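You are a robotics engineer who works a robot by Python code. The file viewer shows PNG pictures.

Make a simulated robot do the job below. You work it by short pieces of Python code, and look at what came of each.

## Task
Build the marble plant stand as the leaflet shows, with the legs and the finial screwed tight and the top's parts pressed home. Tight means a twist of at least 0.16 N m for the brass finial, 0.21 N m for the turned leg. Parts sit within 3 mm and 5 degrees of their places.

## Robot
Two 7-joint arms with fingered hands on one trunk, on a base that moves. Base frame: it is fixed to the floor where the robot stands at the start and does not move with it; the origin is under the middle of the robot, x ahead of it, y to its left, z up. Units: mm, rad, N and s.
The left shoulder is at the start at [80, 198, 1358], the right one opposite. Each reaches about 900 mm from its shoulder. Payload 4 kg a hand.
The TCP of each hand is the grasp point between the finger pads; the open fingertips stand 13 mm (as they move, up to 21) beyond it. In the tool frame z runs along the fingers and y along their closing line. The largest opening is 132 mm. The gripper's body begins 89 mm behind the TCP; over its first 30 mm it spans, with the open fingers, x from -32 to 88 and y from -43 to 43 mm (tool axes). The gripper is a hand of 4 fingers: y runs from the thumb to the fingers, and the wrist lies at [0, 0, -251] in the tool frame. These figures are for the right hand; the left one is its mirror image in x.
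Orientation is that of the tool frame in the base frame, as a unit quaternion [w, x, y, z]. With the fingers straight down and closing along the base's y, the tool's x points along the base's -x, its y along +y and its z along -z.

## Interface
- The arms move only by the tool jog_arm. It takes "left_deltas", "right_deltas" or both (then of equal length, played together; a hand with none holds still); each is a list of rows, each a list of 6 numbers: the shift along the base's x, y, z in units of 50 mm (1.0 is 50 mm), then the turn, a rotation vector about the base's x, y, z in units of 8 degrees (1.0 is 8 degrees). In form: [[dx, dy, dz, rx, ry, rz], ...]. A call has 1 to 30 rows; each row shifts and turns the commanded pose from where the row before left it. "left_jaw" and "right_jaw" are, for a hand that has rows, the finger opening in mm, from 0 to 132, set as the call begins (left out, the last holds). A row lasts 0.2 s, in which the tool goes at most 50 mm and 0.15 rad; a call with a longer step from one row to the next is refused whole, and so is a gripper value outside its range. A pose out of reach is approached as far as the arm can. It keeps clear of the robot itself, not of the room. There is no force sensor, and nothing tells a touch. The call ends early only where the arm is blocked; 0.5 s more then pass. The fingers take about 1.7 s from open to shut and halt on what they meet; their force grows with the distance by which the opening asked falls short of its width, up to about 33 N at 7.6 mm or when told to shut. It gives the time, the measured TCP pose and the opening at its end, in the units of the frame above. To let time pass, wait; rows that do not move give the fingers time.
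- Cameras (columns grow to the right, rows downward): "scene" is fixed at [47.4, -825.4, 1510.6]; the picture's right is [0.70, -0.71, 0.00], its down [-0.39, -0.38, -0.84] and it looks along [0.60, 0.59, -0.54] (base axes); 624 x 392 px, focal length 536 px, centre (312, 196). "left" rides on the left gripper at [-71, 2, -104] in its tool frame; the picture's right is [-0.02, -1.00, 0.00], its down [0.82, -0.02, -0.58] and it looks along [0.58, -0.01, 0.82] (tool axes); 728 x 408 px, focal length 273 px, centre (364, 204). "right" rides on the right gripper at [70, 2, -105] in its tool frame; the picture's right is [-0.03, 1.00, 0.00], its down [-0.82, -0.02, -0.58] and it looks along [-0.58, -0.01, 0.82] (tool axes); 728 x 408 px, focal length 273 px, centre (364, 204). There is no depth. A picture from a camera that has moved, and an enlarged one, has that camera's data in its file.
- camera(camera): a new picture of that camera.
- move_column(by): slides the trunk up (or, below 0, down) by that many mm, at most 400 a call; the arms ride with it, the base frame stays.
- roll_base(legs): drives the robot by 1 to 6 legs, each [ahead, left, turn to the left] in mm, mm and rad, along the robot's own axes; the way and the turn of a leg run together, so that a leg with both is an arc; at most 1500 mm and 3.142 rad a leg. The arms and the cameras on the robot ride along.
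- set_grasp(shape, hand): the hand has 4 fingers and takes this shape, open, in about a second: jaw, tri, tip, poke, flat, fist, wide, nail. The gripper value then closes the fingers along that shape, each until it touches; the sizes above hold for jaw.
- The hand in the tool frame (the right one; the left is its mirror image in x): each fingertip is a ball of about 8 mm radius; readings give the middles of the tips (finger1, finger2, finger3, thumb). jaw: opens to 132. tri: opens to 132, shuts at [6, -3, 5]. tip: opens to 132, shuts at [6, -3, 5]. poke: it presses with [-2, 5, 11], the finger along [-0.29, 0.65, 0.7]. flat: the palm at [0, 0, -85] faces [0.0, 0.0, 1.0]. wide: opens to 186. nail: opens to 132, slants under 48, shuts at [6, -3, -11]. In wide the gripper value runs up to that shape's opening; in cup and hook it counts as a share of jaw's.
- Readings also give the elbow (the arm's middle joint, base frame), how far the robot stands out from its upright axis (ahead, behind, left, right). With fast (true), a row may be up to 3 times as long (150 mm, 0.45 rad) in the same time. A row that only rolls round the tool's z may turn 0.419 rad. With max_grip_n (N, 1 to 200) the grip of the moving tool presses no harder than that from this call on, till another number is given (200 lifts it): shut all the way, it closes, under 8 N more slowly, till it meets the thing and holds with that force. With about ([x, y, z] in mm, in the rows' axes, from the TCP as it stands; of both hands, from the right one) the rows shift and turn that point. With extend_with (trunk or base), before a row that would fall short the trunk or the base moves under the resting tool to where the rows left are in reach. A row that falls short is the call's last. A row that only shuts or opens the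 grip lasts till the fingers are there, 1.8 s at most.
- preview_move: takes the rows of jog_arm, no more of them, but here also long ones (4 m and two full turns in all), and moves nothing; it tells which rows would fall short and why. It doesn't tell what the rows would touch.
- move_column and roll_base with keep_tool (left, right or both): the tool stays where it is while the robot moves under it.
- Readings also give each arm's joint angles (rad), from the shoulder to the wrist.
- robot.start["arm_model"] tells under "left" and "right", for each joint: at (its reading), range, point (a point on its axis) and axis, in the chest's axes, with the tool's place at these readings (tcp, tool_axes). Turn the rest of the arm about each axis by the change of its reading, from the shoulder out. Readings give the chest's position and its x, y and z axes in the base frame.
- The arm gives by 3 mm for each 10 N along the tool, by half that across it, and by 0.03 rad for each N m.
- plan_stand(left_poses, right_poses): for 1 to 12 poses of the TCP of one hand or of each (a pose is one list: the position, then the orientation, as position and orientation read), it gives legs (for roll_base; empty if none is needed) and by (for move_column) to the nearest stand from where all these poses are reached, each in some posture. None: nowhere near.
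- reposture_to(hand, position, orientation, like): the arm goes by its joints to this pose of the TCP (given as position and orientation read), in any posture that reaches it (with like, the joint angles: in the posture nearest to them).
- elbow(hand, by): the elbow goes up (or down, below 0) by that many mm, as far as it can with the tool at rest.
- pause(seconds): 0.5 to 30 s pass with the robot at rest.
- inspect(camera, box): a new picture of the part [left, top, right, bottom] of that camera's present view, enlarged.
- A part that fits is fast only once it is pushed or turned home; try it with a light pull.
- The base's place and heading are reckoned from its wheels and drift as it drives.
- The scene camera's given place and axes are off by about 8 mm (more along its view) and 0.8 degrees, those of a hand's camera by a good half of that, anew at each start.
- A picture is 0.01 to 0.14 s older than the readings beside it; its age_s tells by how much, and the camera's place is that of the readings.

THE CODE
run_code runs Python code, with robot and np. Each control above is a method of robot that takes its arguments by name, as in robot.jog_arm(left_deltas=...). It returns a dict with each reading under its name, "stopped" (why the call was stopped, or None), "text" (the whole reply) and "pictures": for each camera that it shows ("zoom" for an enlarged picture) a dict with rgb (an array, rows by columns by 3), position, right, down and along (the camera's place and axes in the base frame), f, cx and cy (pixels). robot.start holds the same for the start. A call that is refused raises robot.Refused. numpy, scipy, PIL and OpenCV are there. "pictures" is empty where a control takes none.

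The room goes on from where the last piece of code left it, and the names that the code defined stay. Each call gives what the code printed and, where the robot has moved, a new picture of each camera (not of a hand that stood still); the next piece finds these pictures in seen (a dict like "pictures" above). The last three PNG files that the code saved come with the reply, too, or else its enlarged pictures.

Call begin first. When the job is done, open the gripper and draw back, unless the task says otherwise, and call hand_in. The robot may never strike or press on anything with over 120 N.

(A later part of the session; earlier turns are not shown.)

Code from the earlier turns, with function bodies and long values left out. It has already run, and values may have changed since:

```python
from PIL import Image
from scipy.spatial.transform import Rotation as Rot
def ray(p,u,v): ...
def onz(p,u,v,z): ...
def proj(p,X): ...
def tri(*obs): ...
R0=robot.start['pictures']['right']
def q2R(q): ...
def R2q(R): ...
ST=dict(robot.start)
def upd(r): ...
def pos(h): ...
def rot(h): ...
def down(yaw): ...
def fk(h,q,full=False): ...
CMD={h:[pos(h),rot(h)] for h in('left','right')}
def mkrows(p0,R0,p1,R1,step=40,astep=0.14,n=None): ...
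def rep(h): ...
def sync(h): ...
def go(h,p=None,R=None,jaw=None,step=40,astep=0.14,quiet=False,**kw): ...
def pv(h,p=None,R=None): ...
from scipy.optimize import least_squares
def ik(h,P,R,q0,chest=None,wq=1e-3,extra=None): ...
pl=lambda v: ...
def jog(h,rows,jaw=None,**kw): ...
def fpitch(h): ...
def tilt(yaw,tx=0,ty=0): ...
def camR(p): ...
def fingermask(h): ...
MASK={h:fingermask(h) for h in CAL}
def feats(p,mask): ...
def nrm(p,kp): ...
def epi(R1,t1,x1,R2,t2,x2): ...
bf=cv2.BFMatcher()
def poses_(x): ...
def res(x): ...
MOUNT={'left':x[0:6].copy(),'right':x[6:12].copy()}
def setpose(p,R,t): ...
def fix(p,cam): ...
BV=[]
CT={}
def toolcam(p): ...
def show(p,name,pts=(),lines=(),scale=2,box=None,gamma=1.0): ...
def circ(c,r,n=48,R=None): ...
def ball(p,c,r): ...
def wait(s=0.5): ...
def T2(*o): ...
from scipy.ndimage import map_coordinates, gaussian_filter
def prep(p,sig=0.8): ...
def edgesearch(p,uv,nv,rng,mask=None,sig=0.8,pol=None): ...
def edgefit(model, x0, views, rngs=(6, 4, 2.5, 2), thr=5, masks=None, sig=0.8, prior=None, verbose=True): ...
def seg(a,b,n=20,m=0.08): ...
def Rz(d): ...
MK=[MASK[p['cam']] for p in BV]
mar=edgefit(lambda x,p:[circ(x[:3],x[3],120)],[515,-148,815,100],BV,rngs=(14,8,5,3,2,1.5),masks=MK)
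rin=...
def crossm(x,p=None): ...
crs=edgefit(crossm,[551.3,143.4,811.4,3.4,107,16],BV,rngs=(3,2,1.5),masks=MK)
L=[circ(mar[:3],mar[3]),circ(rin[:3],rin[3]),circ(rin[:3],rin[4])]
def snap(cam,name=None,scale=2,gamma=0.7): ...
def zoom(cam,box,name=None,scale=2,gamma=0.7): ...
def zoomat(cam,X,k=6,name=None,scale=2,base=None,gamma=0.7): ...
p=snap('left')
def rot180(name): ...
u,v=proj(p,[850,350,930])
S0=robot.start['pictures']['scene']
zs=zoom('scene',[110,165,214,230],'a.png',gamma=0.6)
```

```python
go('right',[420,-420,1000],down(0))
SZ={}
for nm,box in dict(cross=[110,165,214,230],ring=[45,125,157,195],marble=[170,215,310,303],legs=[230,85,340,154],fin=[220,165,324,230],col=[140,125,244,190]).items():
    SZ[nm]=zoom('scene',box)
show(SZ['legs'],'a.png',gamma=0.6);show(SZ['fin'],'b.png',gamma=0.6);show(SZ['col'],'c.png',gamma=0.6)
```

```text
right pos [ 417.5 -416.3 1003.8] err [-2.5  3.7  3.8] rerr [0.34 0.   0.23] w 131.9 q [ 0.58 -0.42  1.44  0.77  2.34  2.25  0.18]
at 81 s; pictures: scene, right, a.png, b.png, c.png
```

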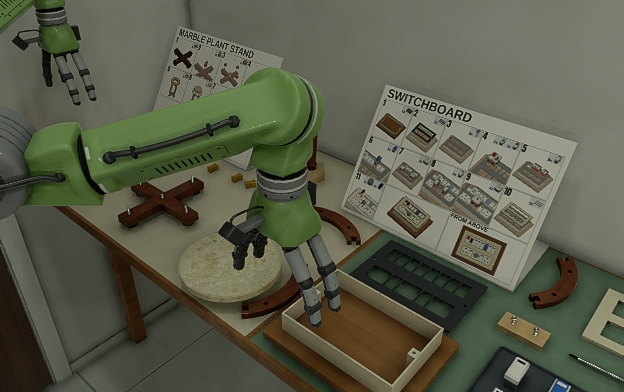

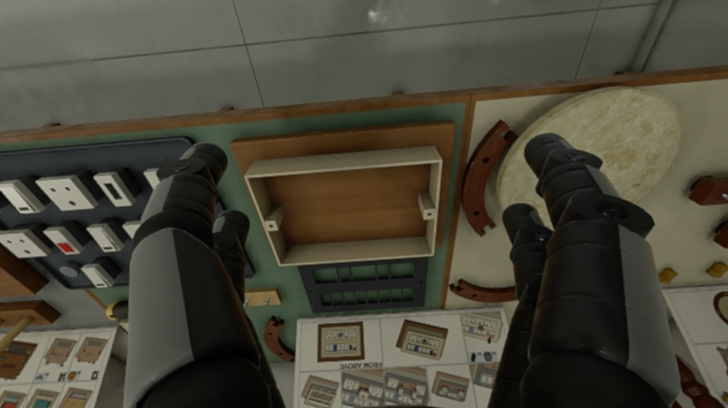

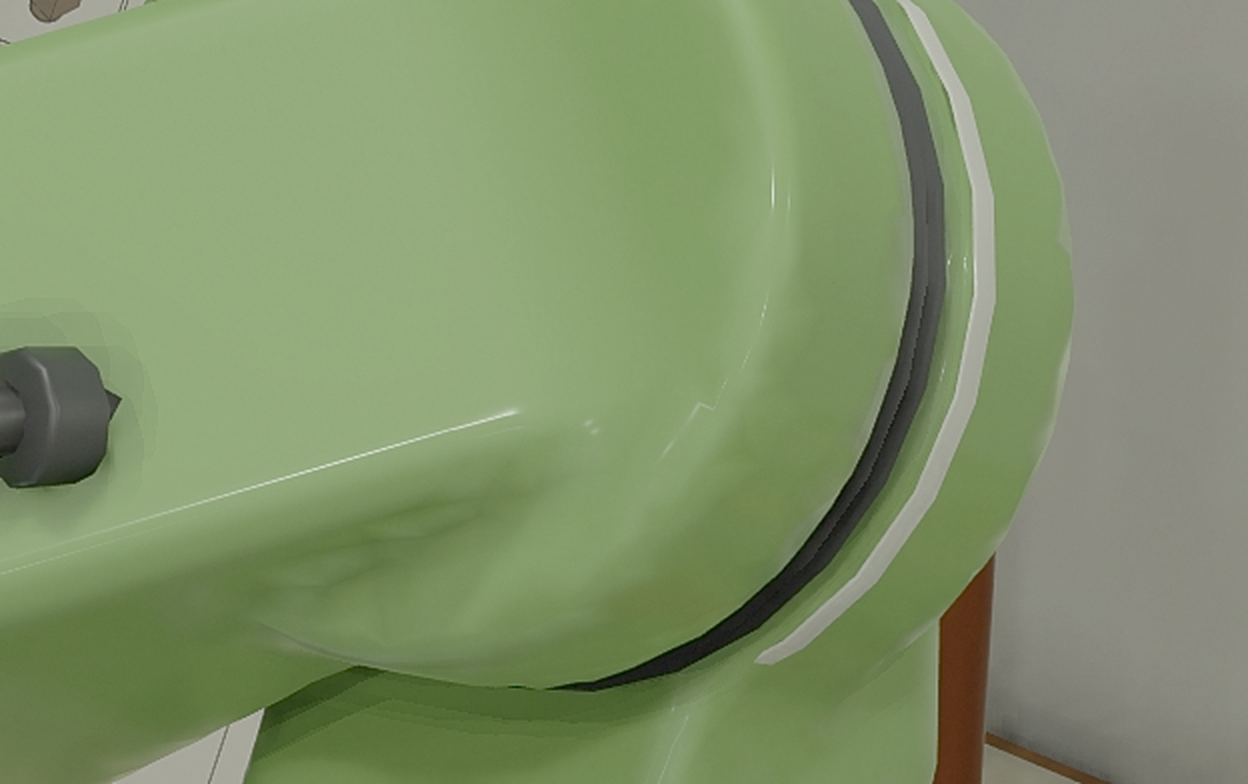

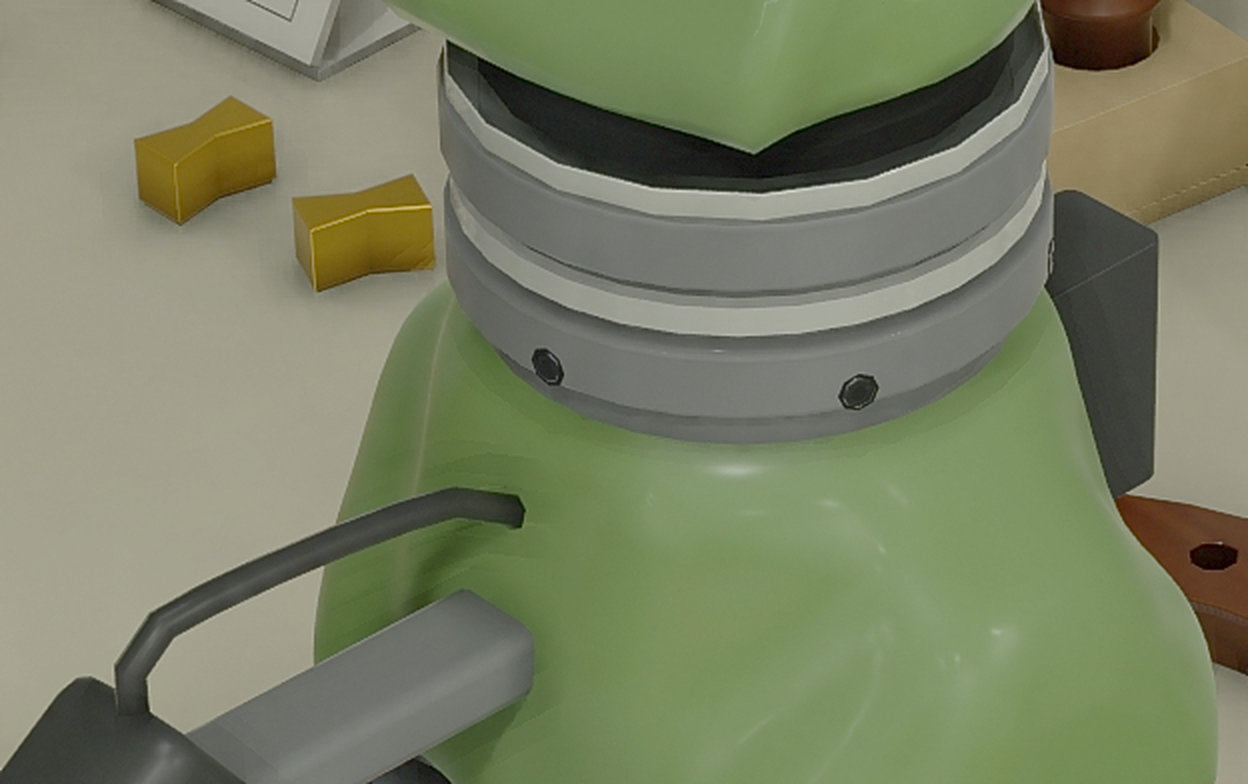

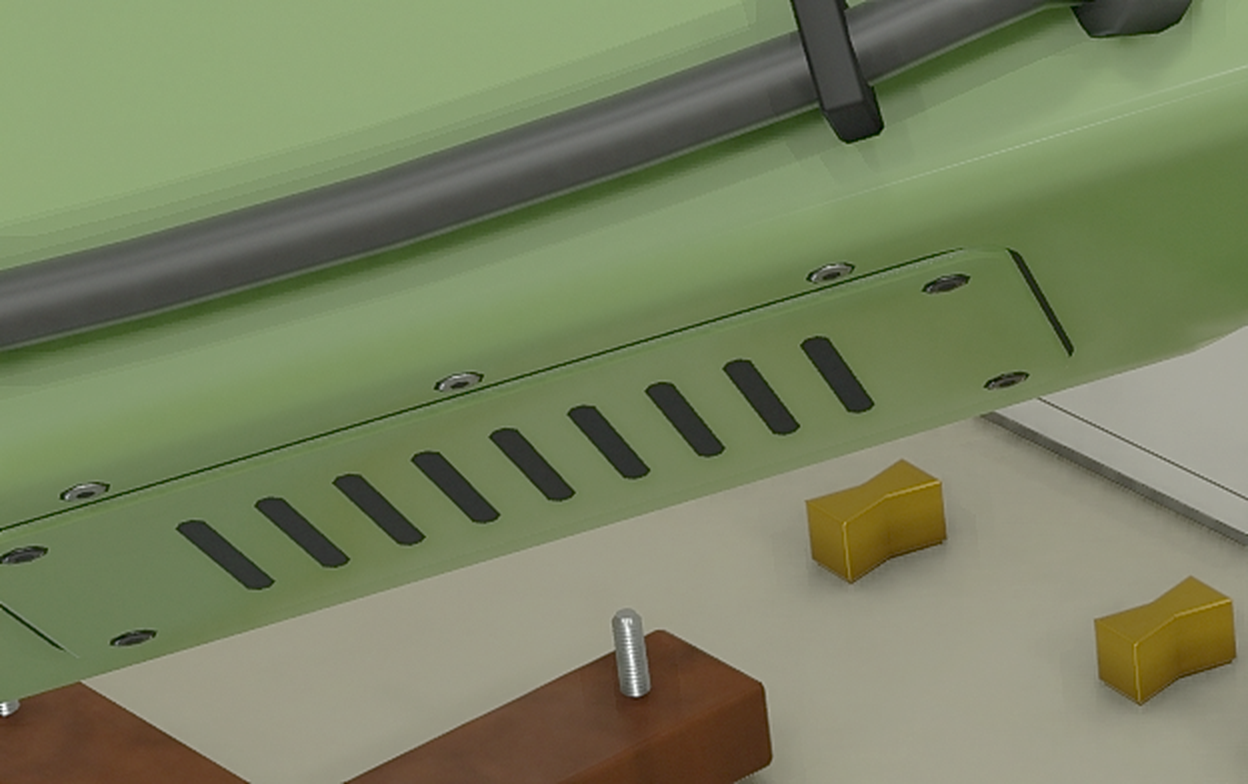

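```python
go('right',[540,-590,1040],down(0))
for nm,box in dict(cross=[110,165,214,230],ring=[45,125,157,195],marble=[170,215,310,303],legs=[200,85,360,200],fin=[220,165,324,230],col=[140,125,244,190],seg=[290,195,394,260],seg4=[500,245,604,310]).items():
    SZ[nm]=zoom('scene',box)
show(SZ['ring'],'a.png',gamma=0.6);show(SZ['fin'],'b.png',gamma=0.6);show(SZ['col'],'c.png',gamma=0.6)
```

```text
right pos [ 539.1 -589.  1039.9] err [-0.9  1.  -0.1] rerr [0.23 0.   0.11] w 131.9 q [0.71 0.82 0.52 0.28 2.49 1.99 0.2 ]
at 84 s; pictures: scene, right, a.png, b.png, c.png
```

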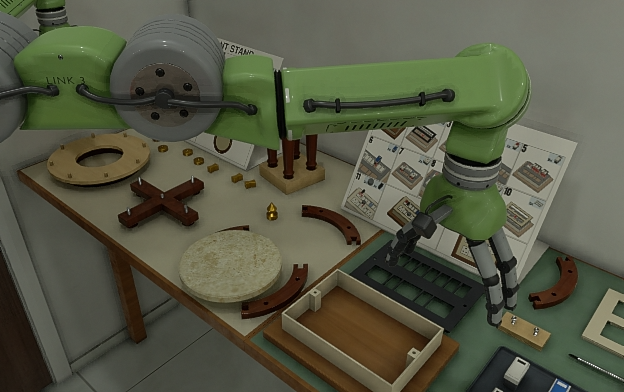

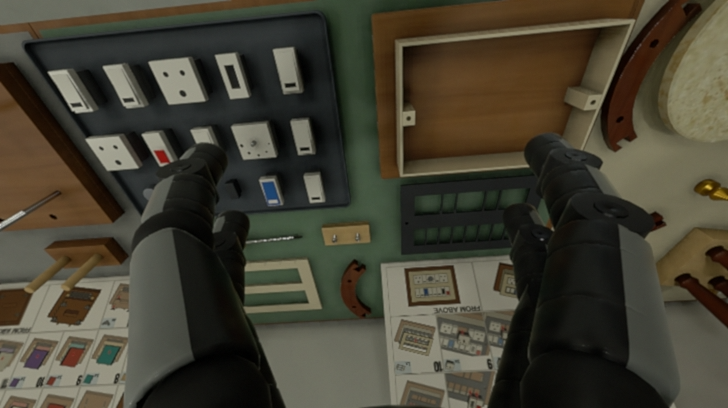

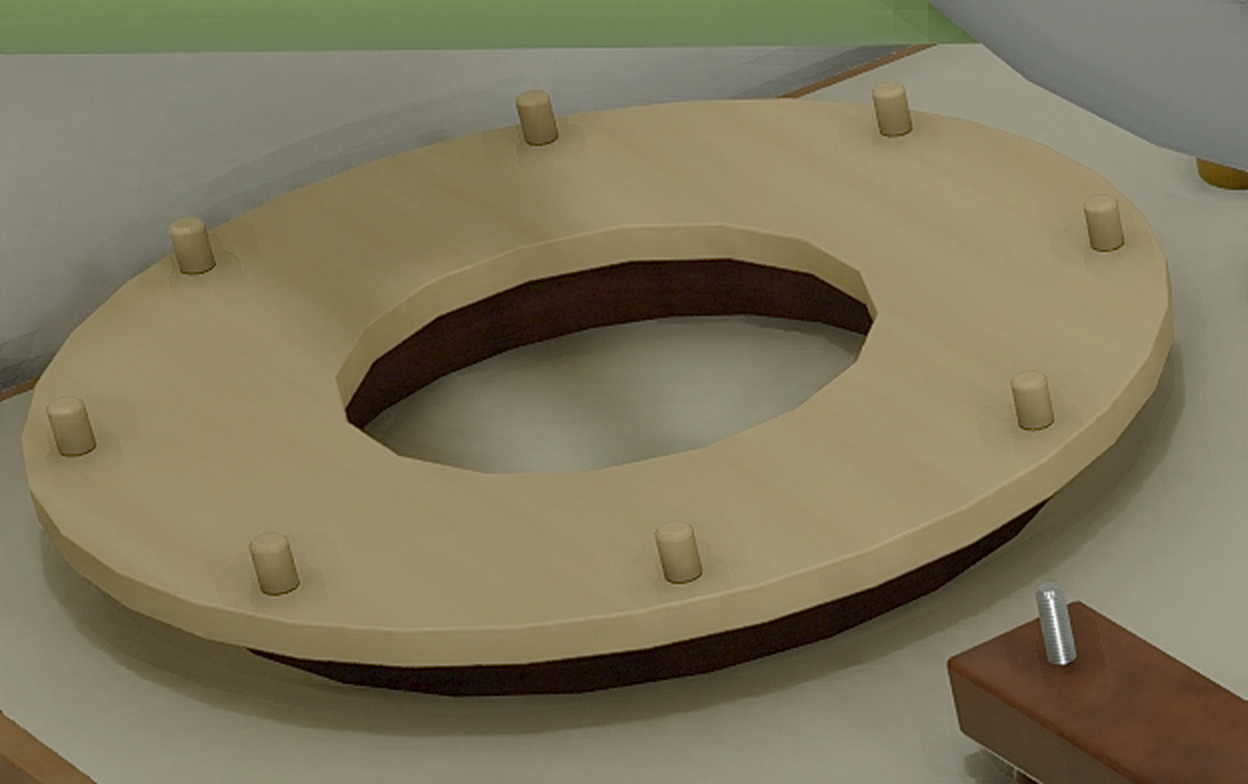

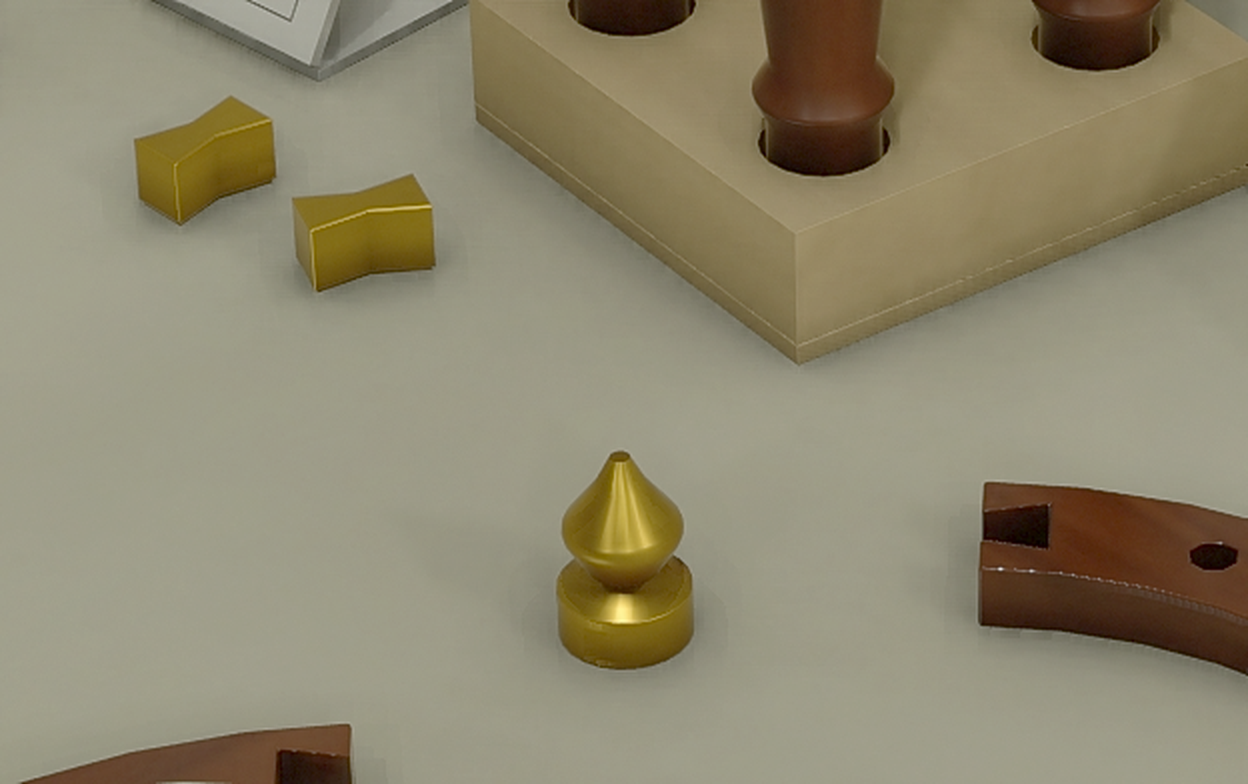

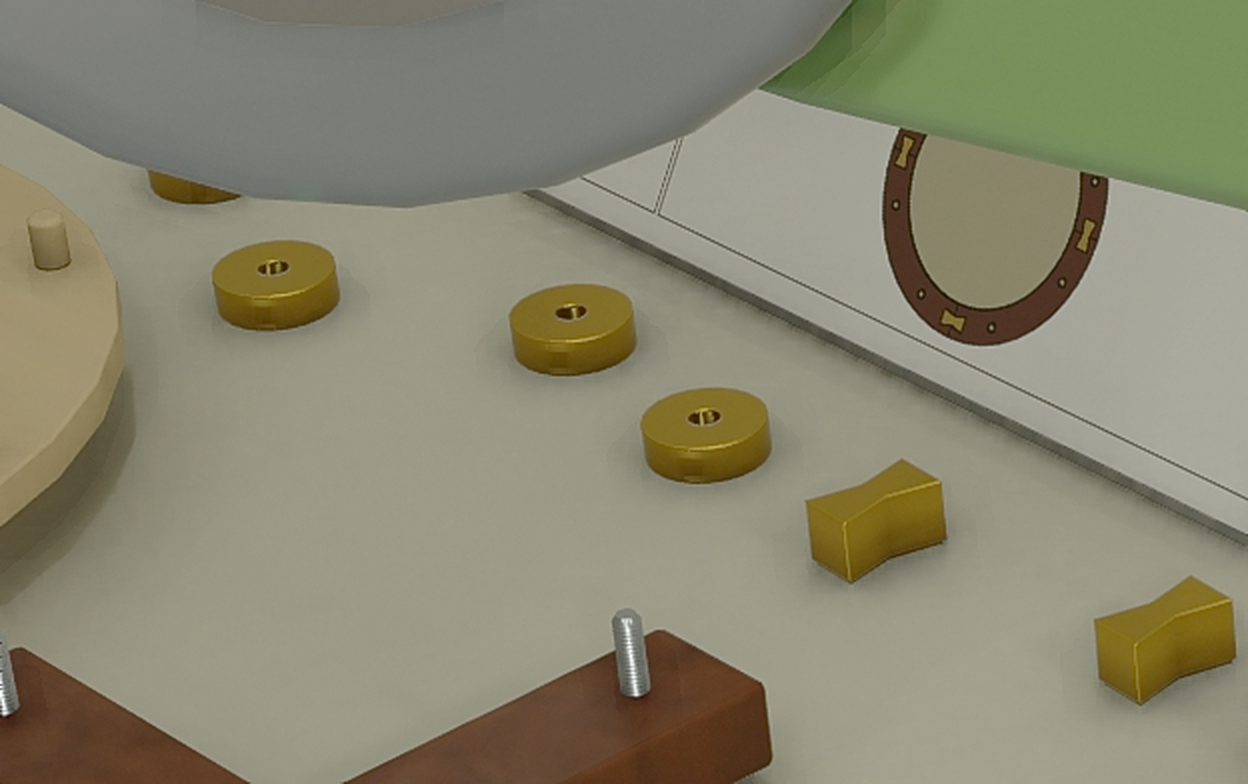

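```python
cc=lambda a,b,z=0:np.array(crs[:3])+Rz(crs[3])@np.array([a,b,z])
L_,w_=crs[4],crs[5]
pts=[(zs,240,232,cc(-w_,L_)),(zs,380,166,cc(w_,L_)),(zs,1020,149,cc(L_,w_)),(zs,1126,205,cc(L_,-w_)),(zs,1057,571,cc(w_,-L_)),(zs,916,649,cc(-w_,-L_)),(zs,194,674,cc(-L_,-w_)),(zs,90,606,cc(-L_,w_)),
(SZ['fin'],620,456,[702,-54.7,824.1]),(SZ['col'],704,416,[736.2,264.7,788.7]),(SZ['col'],571,312,[741.7,325.6,789]),(SZ['fin'],320,66,[797.3,139,781.7]),(SZ['ring'],675,530,[506.6,319.1,820.5]),(SZ['ring'],1030,380,[595.3,324,821]),(SZ['ring'],1101,204,[651.9,389.1,820.5])]
def mv(p,m):
    q=dict(p);R=camR(p);setpose(q,R@Rot.from_rotvec(m[3:]*1e-3).as_matrix(),p['position']+R@m[:3]);return q
f=lambda m:np.r_[np.concatenate([proj(mv(p,m),X)-[u/2,v/2] for p,u,v,X in pts]),m/[8,8,12,14,14,14]]
s=least_squares(f,np.zeros(6));print(s.x,s.fun.round(1));m0=s.x
# refine with the marble outline
mp=SZ['marble'];C=circ(mar[:3],mar[3],200)
C=C[(C[:,0]-mar[0])*0.6+(C[:,1]-mar[1])*0.8>-10]
for rng in (8,4,2):
    uv=proj(mv(mp,m0),C);t=np.gradient(uv,axis=0);t/=np.linalg.norm(t,axis=1,keepdims=True);nv=np.c_[-t[:,1],t[:,0]]
    e,st,ok=edgesearch(mp,uv,nv,rng);ok&=st>3
    g=lambda m:np.r_[f(m),0.4*((proj(mv(mp,m),C[ok])-e[ok])*nv[ok]).sum(1)]
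    s=least_squares(g,m0,loss='soft_l1');m0=s.x
print(m0,s.fun[:30].round(1))
MOUNT['scene']=m0
SZ={k:mv(p,m0) for k,p in SZ.items()};zs=mv(zs,m0);SC=mv(S0,m0)
show(SZ['marble'],'a.png',lines=[circ(mar[:3],mar[3]),circ(mar[:3]-[0,0,14],mar[3])],gamma=0.6)
show(zs,'b.png',lines=crossm(crs),gamma=0.6)
print('stud bases',[onz(zs,u/2,v/2,crs[2]) for u,v in[(363,229),(995,210),(919,566),(232,590),(630,391)]])
print('dowel bases',[onz(SZ['ring'],u/2,v/2,811) for u,v in[(680,572),(1035,420),(1106,241),(894,127),(539,135),(196,263),(75,446),(279,584)]])
```

```text
[-13.89   2.55  22.96 -11.41  16.45 -11.24] [ -2.8  -2.9  -0.2  -2.7   2.9  -1.6   3.7   0.1   5.7   2.6   2.7   3.5  -0.9   1.3  -1.8  -1.4 -10.9  -5.    1.   -0.1  -2.5  -0.8   4.8   4.3   0.4   1.4
  -0.1   1.1  -1.5   0.5  -1.7   0.3   1.9  -0.8   1.2  -0.8]
[ -5.91  -1.31  13.45 -14.88  12.61  -9.63] [ -1.6  -2.5   0.4  -2.3   0.6  -1.7   0.8  -0.3   2.1   1.5  -0.3   2.4  -0.2   0.7  -0.4  -1.8 -18.2  -6.2  -0.4  -0.4  -3.2  -0.8   0.9   3.2   2.9   2.3
   0.9   2.   -0.5   1.5]
stud bases [array([545.9 , 231.25, 810.94]), array([639.81, 149.61, 810.94]), array([557.77,  57.18, 810.94]), array([463.85, 138.61, 810.94]), array([551.79, 144.33, 810.94])]
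dowel bases [array([505.09, 320.4 , 811.  ]), array([595.11, 325.41, 811.  ]), array([652.09, 389.58, 811.  ]), array([645.96, 478.07, 811.  ]), array([581.18, 534.62, 811.  ]), array([491.94, 529.26, 811.  ]), array([434.62, 464.95, 811.  ]), array([440.6 , 376.22, 811.  ])]
at 84 s; pictures: a.png, b.png
```

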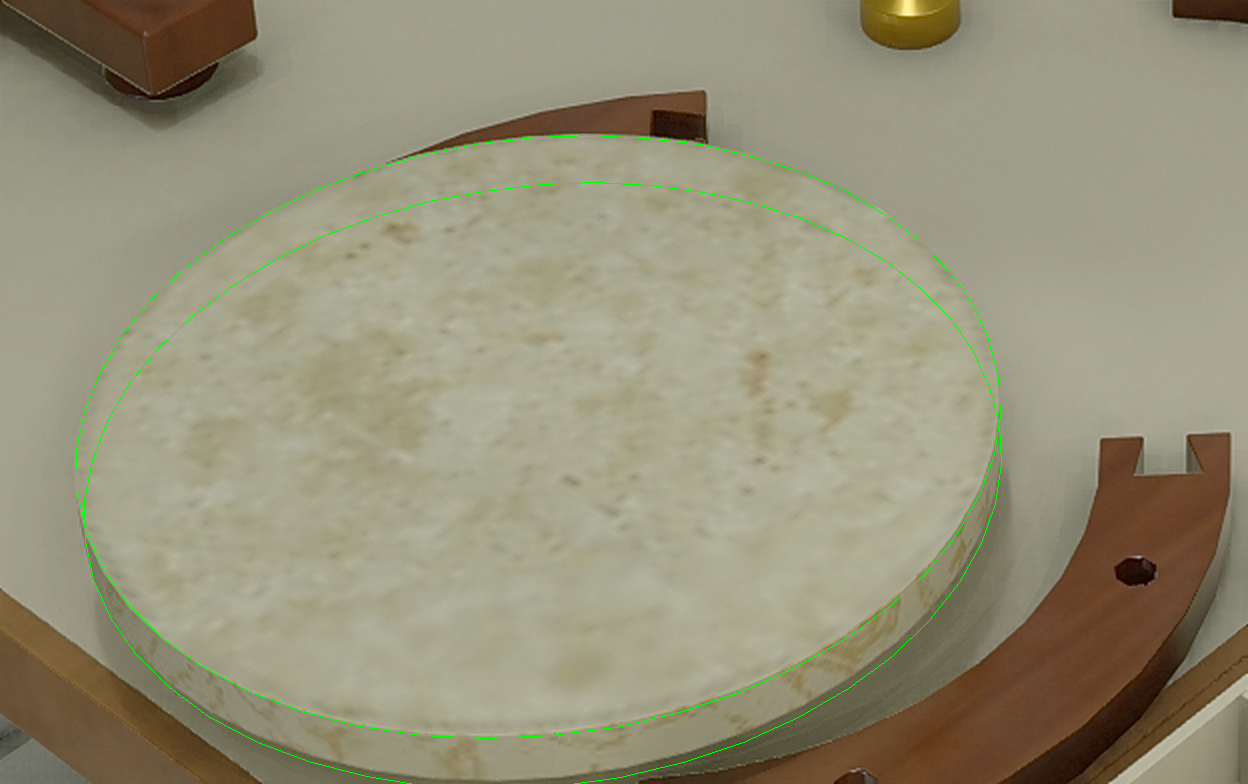

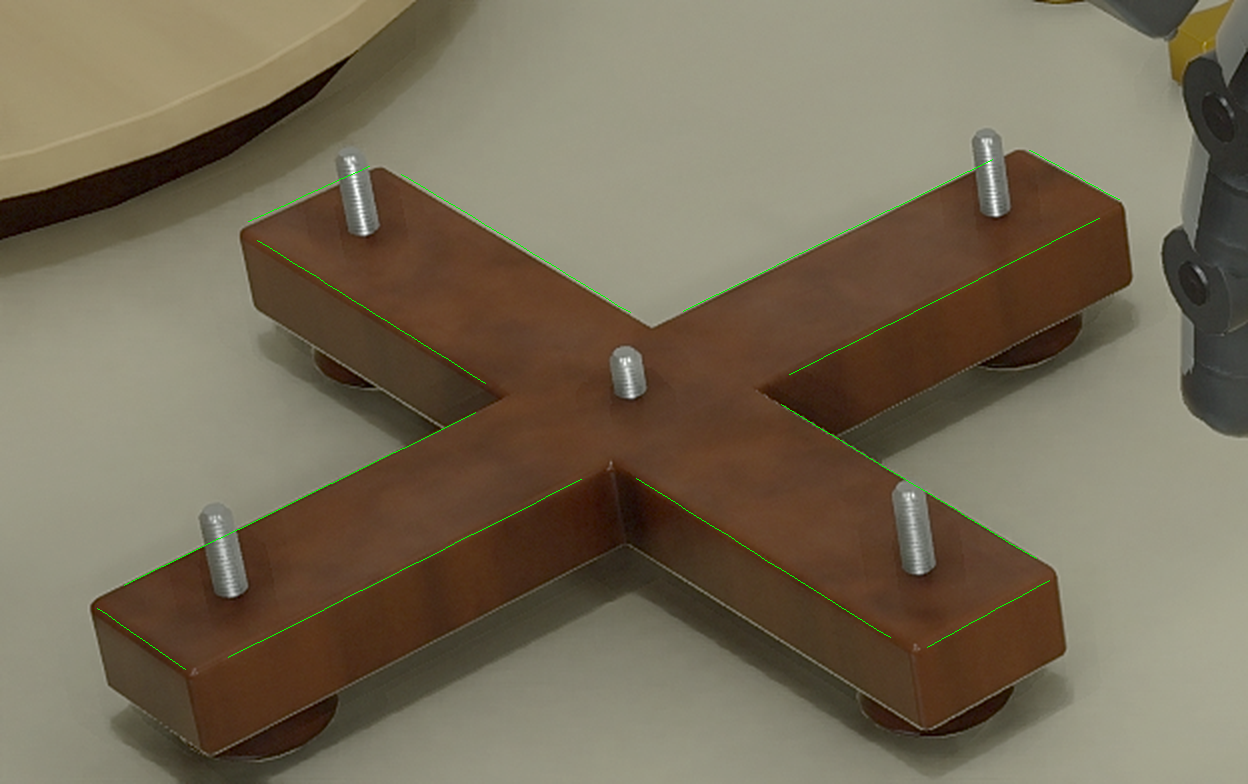

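```python
go('right',[520,-200,980],down(0))
Z=[[0,0,0,0,0,0]]
def grip(h,w,n=None,quiet=False,rows=1):
    kw={} if n is None else dict(max_grip_n=n)
    r=jog(h,Z*rows,w,**kw)
    if not quiet: print(h,'w',ST[h+'_width'],ST[h+'_fingertips'])
    return r
TIPS={}
ims=[]
for sh in ('tri','tip','nail','jaw'):
    upd(robot.set_grasp(shape=sh,hand='right'));print(sh,ST['right_width'],ST['right_fingertips'])
    for w in (80,48,36,24,12,0):
        grip('right',w);TIPS[sh,w]=np.array(ST['right_fingertips'])
        if w==24: ims.append(show(snap('right'),None,scale=1,gamma=0.6))
M=Image.new('RGB',(1456,816))
for i,im in enumerate(ims): M.paste(im,(728*(i%2),408*(i//2)))
M.save('a.png')
```

```text
right pos [ 518.5 -196.1  979.5] err [-1.5  3.9 -0.5] rerr [0.11 0.   0.11] w 131.9 q [ 0.   -0.15  1.08  0.89  2.32  2.28  0.74]
tri 131.9 [[17.5, 74.6, 4.7], [-18.1, 74.1, 5.3], [-17.9, -74.1, 5.1], [17.8, -74.5, 4.2]]
right w 79.8 [[18.3, 48.0, 5.1], [-18.4, 47.9, 5.5], [-18.4, -48.4, 4.5], [18.6, -48.1, 5.0]]
right w 46.7 [[18.7, 30.8, 4.8], [-18.5, 30.7, 5.1], [-18.5, -31.4, 4.8], [18.2, -31.9, 4.7]]
right w 31.9 [[17.7, 19.6, 3.6], [-17.9, 19.4, 3.6], [-18.3, -19.9, 4.6], [17.5, -21.4, 4.1]]
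right w 24.8 [[18.9, 19.3, 4.6], [-17.8, 18.8, 4.7], [-17.0, -18.6, 5.3], [18.4, -18.8, 5.6]]
right w 10.4 [[17.9, 11.3, 4.0], [-18.1, 10.9, 4.1], [-18.0, -11.0, 3.7], [18.1, -12.1, 4.7]]
right w 0.1 [[17.8, 5.5, 5.9], [-17.4, 5.1, 5.4], [-16.9, -5.8, 6.1], [18.3, -4.5, 5.6]]
tip 121.3 [[18.1, 69.0, 7.0], [-17.7, 69.1, 6.9], [-18.0, -68.4, 7.1], [18.2, -68.5, 8.3]]
right w 79.1 [[18.2, 46.4, 4.9], [-17.7, 46.8, 4.7], [-17.2, -46.8, 5.3], [18.2, -48.9, 4.8]]
right w 46.3 [[18.0, 32.0, 3.9], [-17.5, 32.4, 4.5], [-18.0, -31.9, 5.1], [17.9, -32.5, 5.5]]
right w 34.3 [[18.6, 25.2, 5.3], [-18.2, 25.5, 5.2], [-17.9, -25.6, 5.4], [17.9, -26.4, 5.5]]
right w 23.7 [[18.4, 18.2, 4.8], [-17.7, 18.0, 4.5], [-18.9, -18.3, 5.0], [18.6, -18.1, 4.5]]
right w 12.1 [[18.4, 13.0, 5.4], [-19.2, 11.6, 5.1], [-18.9, -11.4, 4.9], [17.5, -13.3, 5.1]]
right w 0.1 [[17.0, 5.3, 4.9], [-17.9, 5.8, 4.1], [-18.5, -5.3, 4.1], [18.4, -4.7, 3.8]]
nail 122.9 [[18.5, 68.2, 7.9], [-18.1, 66.1, 8.6], [-18.3, -66.1, 8.8], [18.2, -70.7, 5.9]]
right w 79.6 [[18.0, 48.0, 5.4], [-18.3, 48.2, 4.7], [-18.4, -47.0, 5.1], [18.4, -48.0, 5.3]]
right w 47.4 [[18.3, 31.2, -10.9], [-17.7, 31.5, -10.9], [-17.5, -31.4, -10.5], [18.1, -32.0, -10.4]]
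right w 34.0 [[17.6, 24.3, -11.7], [-18.8, 24.4, -11.8], [-17.9, -25.2, -11.9], [18.2, -25.2, -10.7]]
right w 21.9 [[18.6, 18.9, -10.7], [-18.8, 18.4, -11.2], [-17.7, -19.6, -11.5], [17.7, -20.4, -10.9]]
right w 9.9 [[18.1, 12.3, -11.4], [-17.6, 12.3, -11.1], [-17.6, -11.8, -11.0], [17.6, -12.4, -11.5]]
right w 0.0 [[18.9, 6.1, -11.0], [-17.5, 5.4, -11.4], [-18.1, -5.5, -11.3], [18.1, -5.5, -11.0]]
jaw 126.9 [[17.6, 67.1, 7.6], [-18.5, 70.3, 7.0], [-17.7, -71.4, 7.2], [17.2, -69.4, 7.3]]
right w 80.3 [[17.6, 47.9, 5.8], [-18.4, 47.2, 5.5], [-16.9, -48.2, 5.3], [17.9, -47.8, 5.5]]
right w 46.2 [[18.1, 30.4, 5.5], [-17.8, 30.4, 5.6], [-18.8, -31.2, 5.3], [18.1, -30.4, 4.2]]
right w 35.5 [[18.7, 26.3, 4.8], [-17.8, 25.3, 4.5], [-18.3, -24.9, 5.2], [17.7, -24.6, 4.7]]
right w 24.5 [[17.9, 19.4, 3.6], [-17.6, 19.8, 4.8], [-18.0, -19.4, 5.3], [18.1, -19.1, 5.0]]
right w 12.7 [[18.3, 11.2, 4.5], [-18.0, 12.7, 3.8], [-17.7, -10.6, 3.4], [17.7, -13.1, 4.0]]
right w 0.0 [[17.9, 5.1, 5.2], [-17.1, 4.2, 5.4], [-17.8, -3.9, 5.5], [18.7, -4.1, 5.0]]
at 119 s; pictures: scene, right, a.png
```

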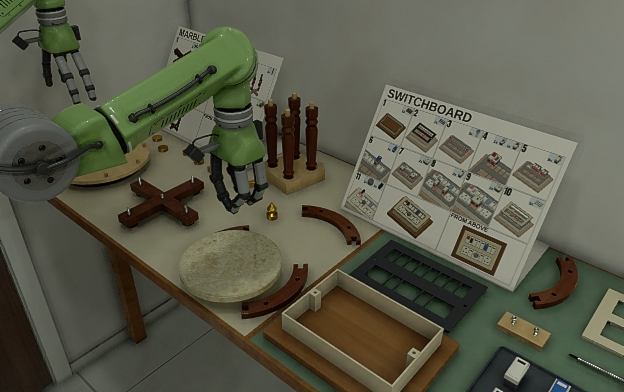

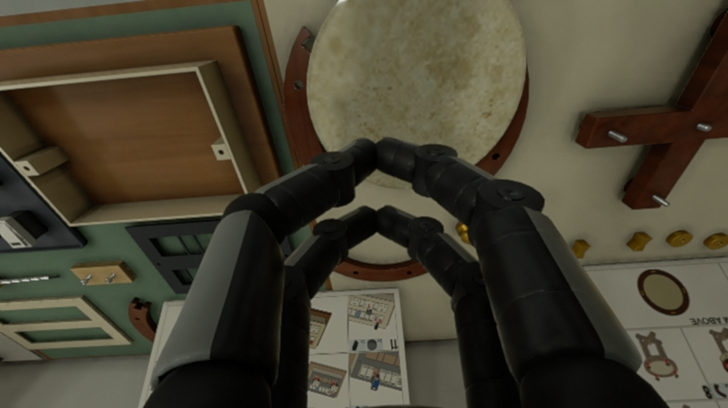

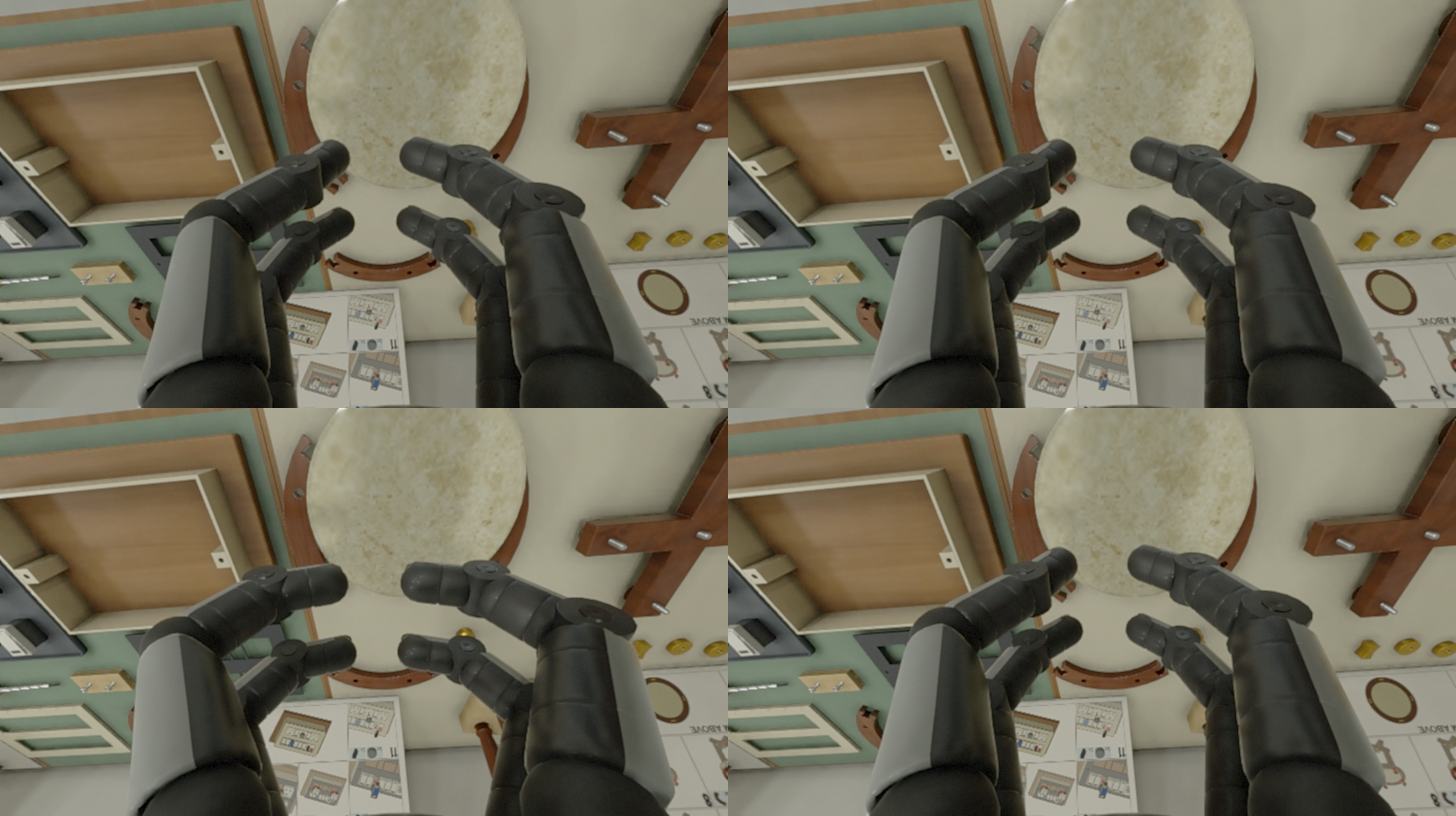

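```python
grip('right',132)
def buildmap(views):
    par={}
    def find(a):
        while par.setdefault(a,a)!=a:
            par[a]=par[par[a]];a=par[a]
        return a
    for i in range(len(views)):
        for j in range(i+1,len(views)):
            a,b=views[i],views[j]
            mm=[m for m,n in bf.knnMatch(a['des'],b['des'],k=2) if m.distance<0.78*n.distance]
            if len(mm)<5: continue
            x1=nrm(a,a['kp'][[m.queryIdx for m in mm]]);x2=nrm(b,b['kp'][[m.trainIdx for m in mm]])
            e=epi(camR(a),a['position'],x1,camR(b),b['position'],x2)
            for m,ee in zip(mm,e):
                if abs(ee)<0.7: par[find((i,m.queryIdx))]=find((j,m.trainIdx))
    T={}
    for k in list(par): T.setdefault(find(k),[]).append(k)
    X=[];D=[]
    for t in T.values():
        if len(t)<3: continue
        obs=[(views[i],*views[i]['kp'][k]) for i,k in t]
        P,_=tri(*obs)
        e=np.array([np.linalg.norm(proj(p,P)-[u,v]) for p,u,v in obs])
        ds=np.array([ray(*o)[1] for o in obs]);ang=np.degrees(np.arccos(np.clip((ds@ds.T).min(),-1,1)))
        if e.max()<1.2 and ang>10:
            for i,k in t: X.append(P);D.append(views[i]['des'][k])
    return np.array(X),np.array(D)
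MX,MD=buildmap(BV);print(MX.shape,len(np.unique(MX,axis=0)))
def locate(p,mask=None,gate=12,sp=3.0,sr=6.0,excl=True,verbose=True):
    kp,des=feats(p,mask)
    ok=((MX-p['position'])@p['along']>30)
    for c,r_ in EXCL: ok&=np.hypot(MX[:,0]-c[0],MX[:,1]-c[1])>r_
    X=MX[ok];D=MD[ok];uv=proj(p,X)
    d2=((kp[:,None,:]-uv[None])**2).sum(-1);sim=des@D.T;sim[d2>gate**2]=0
    j=sim.argmax(1);good=sim.max(1)>0.90
    X=X[j[good]];k=kp[good]
    if len(X)<6:
        print('locate failed',len(X));return p,None
    c=p['tp'] if 'tp' in p else p['position'];R=camR(p)
    def ps(v):
        dR=Rot.from_rotvec(v[3:]*1e-3);q=dict(p);setpose(q,dR.as_matrix()@R,c+v[:3]+dR.apply(p['position']-c));return q
    f=lambda v:np.r_[(proj(ps(v),X)-k).ravel()/0.5,v[:3]/sp,v[3:]/sr]
    v=least_squares(f,np.zeros(6),loss='soft_l1',f_scale=2).x
    v=least_squares(f,v,loss='cauchy',f_scale=1).x
    e=np.linalg.norm(proj(ps(v),X)-k,axis=1)
    if verbose: print('locate',v,'inl',(e<1).sum(),'/',len(e))
    return ps(v),v
EXCL=[]
for i in range(3):
    go('right',[520+10*i,-200,980],down(0),quiet=True)
    p=snap('right');locate(p,MASK['right']);print(pos('right')-CMD['right'][0])
```

```text
right w 131.5 [[18.4, 74.2, 5.0], [-18.1, 74.1, 4.5], [-18.4, -73.6, 5.0], [17.9, -75.4, 5.1]]
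(5545, 3) 1078
locate [-0.57  0.56  0.03  0.97 -0.78 -1.19] inl 296 / 335
[-1.6  3.7 -0.4]
locate [-0.72  1.24 -0.48  0.97  1.11 -1.64] inl 299 / 332
[-1.7  3.   0.7]
locate [ 0.93 -0.28 -0.61  0.44  1.26 -2.51] inl 315 / 356
[-1.2  2.1  0.7]
at 122 s; pictures: scene, right
```

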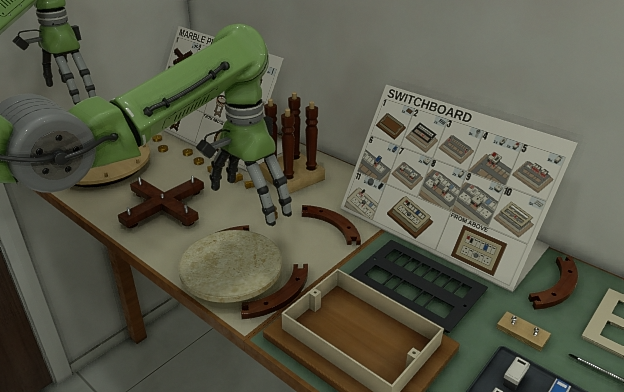

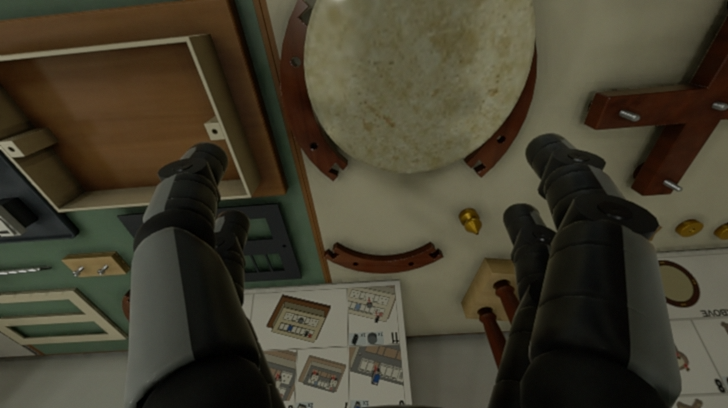

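```python
def tcpof(p):
    Rc,tc=CT[p['cam']];R=camR(p)@Rc.T
    return p['position']-R@tc,Rot.from_matrix(R)
prev=None
for d in ([0,0,0],[0,0,0],[1,0,0],[1,0,0],[-1,0,0],[-1,0,0],[0,1,0],[0,1,0],[0,-1,0],[0,-1,0],[0,0,-1],[0,0,-1],[0,0,1],[0,0,1],[.3,0,0],[0,.3,0],[0,0,-20],[0,0,20]):
    go('right',CMD['right'][0]+d,quiet=True)
    p,v=locate(snap('right'),MASK['right'],verbose=False);t,R=tcpof(p)
    print(d,'true-cmd',t-CMD['right'][0],np.degrees((R*CMD['right'][1].inv()).as_rotvec()),'read-cmd',pos('right')-CMD['right'][0])
```

```text
[0, 0, 0] true-cmd [-1.93  2.79  1.12] [ 0.14 -0.03  0.1 ] read-cmd [-1.1  2.2  0.5]
[0, 0, 0] true-cmd [-1.56  2.91  0.91] [ 0.12 -0.02  0.1 ] read-cmd [-1.2  2.2  0.7]
[1, 0, 0] true-cmd [-1.04  2.81  0.26] [0.12 0.   0.09] read-cmd [-0.4  1.9 -0.1]
[1, 0, 0] true-cmd [-2.48  2.62  0.54] [ 0.12 -0.02  0.09] read-cmd [-1.7  1.9  0.2]
[-1, 0, 0] true-cmd [-1.74  2.64  0.37] [ 0.12 -0.04  0.09] read-cmd [-2.   2.5  0.7]
[-1, 0, 0] true-cmd [-1.72  2.55  0.14] [ 0.12 -0.07  0.09] read-cmd [-1.7  2.3  0.1]
[0, 1, 0] true-cmd [-1.84  2.17  0.52] [ 0.1  -0.04  0.1 ] read-cmd [-0.8  2.8  0.4]
[0, 1, 0] true-cmd [-2.08  1.93  0.6 ] [ 0.11 -0.05  0.09] read-cmd [-0.6  1.8  0.3]
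[0, -1, 0] true-cmd [-2.37  2.79  0.51] [ 0.11 -0.04  0.12] read-cmd [-2.4  3.1  0.8]
[0, -1, 0] true-cmd [-2.56  3.39  0.63] [ 0.1  -0.06  0.1 ] read-cmd [-2.5  4.1  0.8]
[0, 0, -1] true-cmd [-2.76  2.44  1.06] [ 0.13 -0.03  0.11] read-cmd [-2.9  2.6  0.5]
[0, 0, -1] true-cmd [-1.96  2.77  1.29] [ 0.13 -0.01  0.11] read-cmd [-2.6  3.1  0.8]
[0, 0, 1] true-cmd [-1.38  2.39  1.27] [ 0.11 -0.05  0.11] read-cmd [-0.8  2.7  2. ]
[0, 0, 1] true-cmd [-1.81  1.99  0.14] [ 0.12 -0.05  0.11] read-cmd [-1.3  2.5  1.5]
[0.3, 0, 0] true-cmd [-2.35  2.61  0.57] [ 0.1  -0.07  0.1 ] read-cmd [-1.4  2.7  2.1]
[0, 0.3, 0] true-cmd [-2.55  2.88  0.92] [ 0.12 -0.07  0.1 ] read-cmd [-2.3  3.9  2.3]
[0, 0, -20] true-cmd [-1.93  3.36  0.99] [0.12 0.11 0.11] read-cmd [-0.7  2.9  0.7]
[0, 0, 20] true-cmd [-1.86  3.4  -0.12] [ 0.12 -0.25  0.13] read-cmd [-1.7  2.3  1. ]
at 131 s; pictures: scene
```

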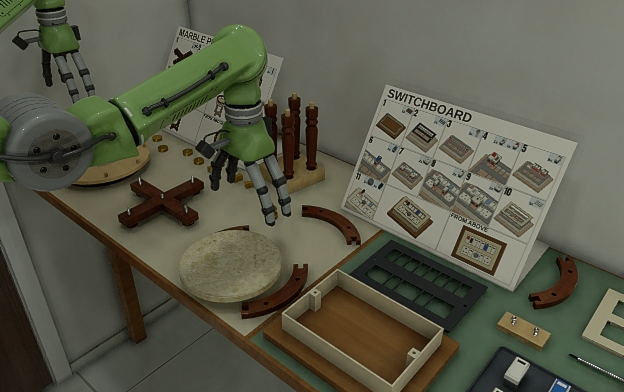

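```python
OD=[Rot.identity(),np.zeros(3)]
def pos(h): return OD[0].apply(np.array(ST[h+'_position'],float))+OD[1]
def rot(h): return OD[0]*q2R(ST[h+'_orientation'])
def fix(p,cam):
    p=dict(p);p['cam']=cam
    R=camR(p);m=MOUNT[cam];Rn=R@Rot.from_rotvec(m[3:]*1e-3).as_matrix();t=p['position']+R@m[:3]
    if cam!='scene':
        Rn=OD[0].as_matrix()@Rn;t=OD[0].apply(t)+OD[1];p['tp']=pos(cam);p['tR']=rot(cam)
    setpose(p,Rn,t)
    return p
def w2o(rows): return [list(map(float,np.r_[OD[0].inv().apply(w[:3]),OD[0].inv().apply(w[3:])])) for w in rows]
def adv(h,rows,about=None):
    a=None if about is None else CMD[h][1].inv().apply(about)
    for w in rows:
        P=CMD[h][0] if a is None else CMD[h][0]+CMD[h][1].apply(a)
        P=P+np.array(w[:3])*50
        CMD[h][1]=Rot.from_rotvec(np.radians(np.array(w[3:])*8))*CMD[h][1]
        CMD[h][0]=P if a is None else P-CMD[h][1].apply(a)
def chk(r,hs):
    bad=[l for l in r['text'].split('\n') if 'out of reach' in l or 'blocked' in l or 'short' in l]
    r['bad']=bool(bad or r.get('stopped'))
    if r['bad']:
        print('!!',r.get('stopped'),bad)
        for h in hs: sync(h)
    return r
def jog(h,rows,jaw=None,**kw):
    r=None
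    for i in range(0,len(rows),30):
        a={h+'_deltas':w2o(rows[i:i+30])}
        if jaw is not None: a[h+'_jaw']=float(jaw)
        r=upd(robot.jog_arm(**a,**kw));adv(h,rows[i:i+30])
        if chk(r,[h])['bad']: break
    return r
def pv(h,p=None,R=None):
    if p is None:p=CMD[h][0]
    if R is None:R=CMD[h][1]
    rows=mkrows(CMD[h][0],CMD[h][1],p,R,45,0.14)
    if len(rows)>30: rows=mkrows(CMD[h][0],CMD[h][1],p,R,n=30)
    r=robot.preview_move(**{h+'_deltas':w2o(rows)});print(r['text'].split('\n')[0]);return r
def reloc(hs=('right','left'),gate=25):
    # fit the room<-odometry correction from the hand cameras
    A=[];B=[];Y=[]
    for h in hs:
        p=snap(h);q,v=locate(p,MASK[h] if ST[h+'_width']>120 else None,gate=gate,sp=8,sr=15)
        if v is None: continue
        A.append(tcpof(p)[0]);B.append(tcpof(q)[0]);Y.append(v[5]*1e-3)
    dR=Rot.from_rotvec([0,0,np.mean(Y)]);t=np.mean(B,0)-dR.apply(np.mean(A,0));t[2]=0
    OD[0]=dR*OD[0];OD[1]=dR.apply(OD[1])+t
    print('OD',np.degrees(OD[0].as_rotvec()[2]),OD[1])
    for h in('left','right'): sync(h)
def drive(*legs,**kw):
    r=upd(robot.roll_base(legs=[list(map(float,l)) for l in legs],**kw));wait()
    print(r.get('stopped'),ST['robot x, y, heading'],ST['chest position'],ST['stands out'])
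    for h in('left','right'): sync(h)
def column(by,**kw):
    r=upd(robot.move_column(by=float(by),**kw));wait();print(r.get('stopped'),ST['chest position'])
    for h in('left','right'): sync(h)
go('right',[480,-200,1000],down(0));go('left',[470,380,1020],down(179))
drive([150,0,0])
reloc()
```

```text
right pos [ 480.9 -194.5 1002.3] err [0.9 5.5 2.3] rerr [0.11 0.   0.11] w 131.5 q [-0.   -0.35  1.25  0.98  2.25  2.38  0.68]
left pos [ 470.5  378.5 1019.7] err [ 0.5 -1.5 -0.3] rerr [-0.   -0.11 -0.15] w 131.6 q [ 0.44 -0.17  1.15  0.93  2.19  2.45  0.17]
None [151.8, -2.1, 0.001] [151.4, -0.9, 1433.1] [540.0, 275.0, 462.0, 279.0]
locate [-2.17  0.73  0.56  0.72 -1.63 -0.53] inl 206 / 277
locate [-1.07  0.96 -0.13 -0.87  3.98  1.5 ] inl 41 / 58
OD 0.02773984418987714 [-1.57  0.54  0.  ]
at 136 s; pictures: scene, right, left
```

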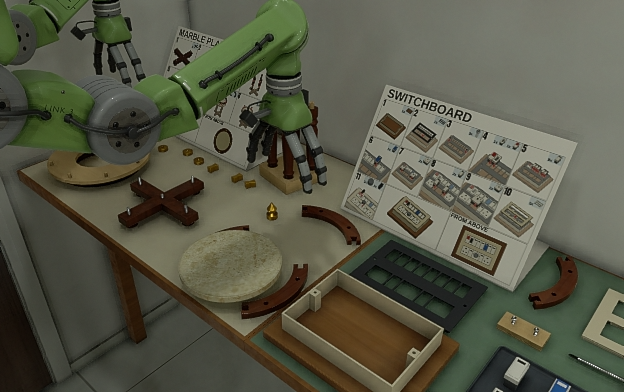

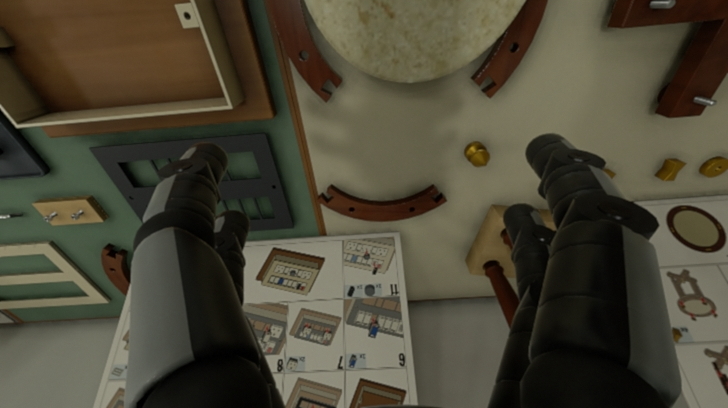

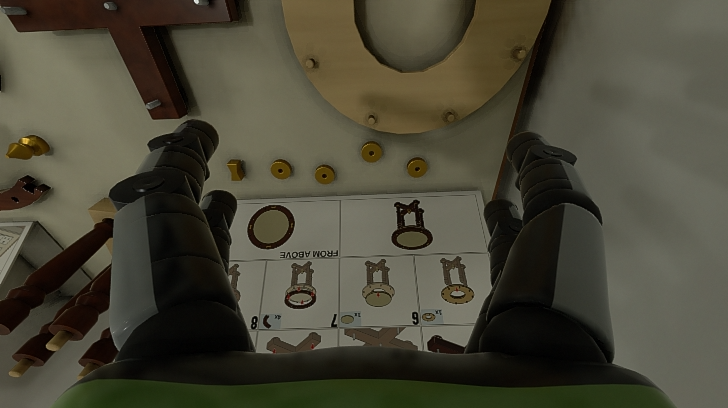

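```python
column(-80)
def look(h,X=None,k=3,name=None,loc=True,scale=2,gamma=0.6,**kw):
    p=snap(h);q=p;v=None
    if loc and h!='scene': q,v=locate(p,MASK[h] if ST[h+'_width']>120 else None,sp=1.0,sr=2.5,**kw)
    if X is None:
        if name: show(q,name,scale=scale,gamma=gamma)
        return q
    z=zoomat(h,X,k,base=q);setpose(z,camR(q),q['position']);z['full']=q
    if name: show(z,name,scale=scale,gamma=gamma)
    return z
go('right',[690,-60,880],down(0))
F1=look('right',[700,-55,800],4,'a.png')
go('right',[690,-70,860],down(70))
F2=look('right',[700,-55,800],4,'b.png')
```

```text
None [152.6, -0.2, 1355.2]
right pos [690.46 -59.62 879.9 ] err [ 0.46  0.38 -0.1 ] rerr [0.11 0.   0.14] w 131.5 q [-0.29  0.1   0.83  0.82  2.39  2.16  1.1 ]
locate [-0.54 -0.57  0.34  4.28  1.08  4.63] inl 25 / 45
right pos [690.66 -69.22 860.2 ] err [0.66 0.78 0.2 ] rerr [ 0.07 -0.09  0.4 ] w 131.5 q [-0.27  0.06  0.9   0.7   2.46  2.03 -0.07]
locate [ -1.05   1.29   1.36   1.22  -8.58 -11.28] inl 9 / 24
at 142 s; pictures: scene, right, left, a.png, b.png
```

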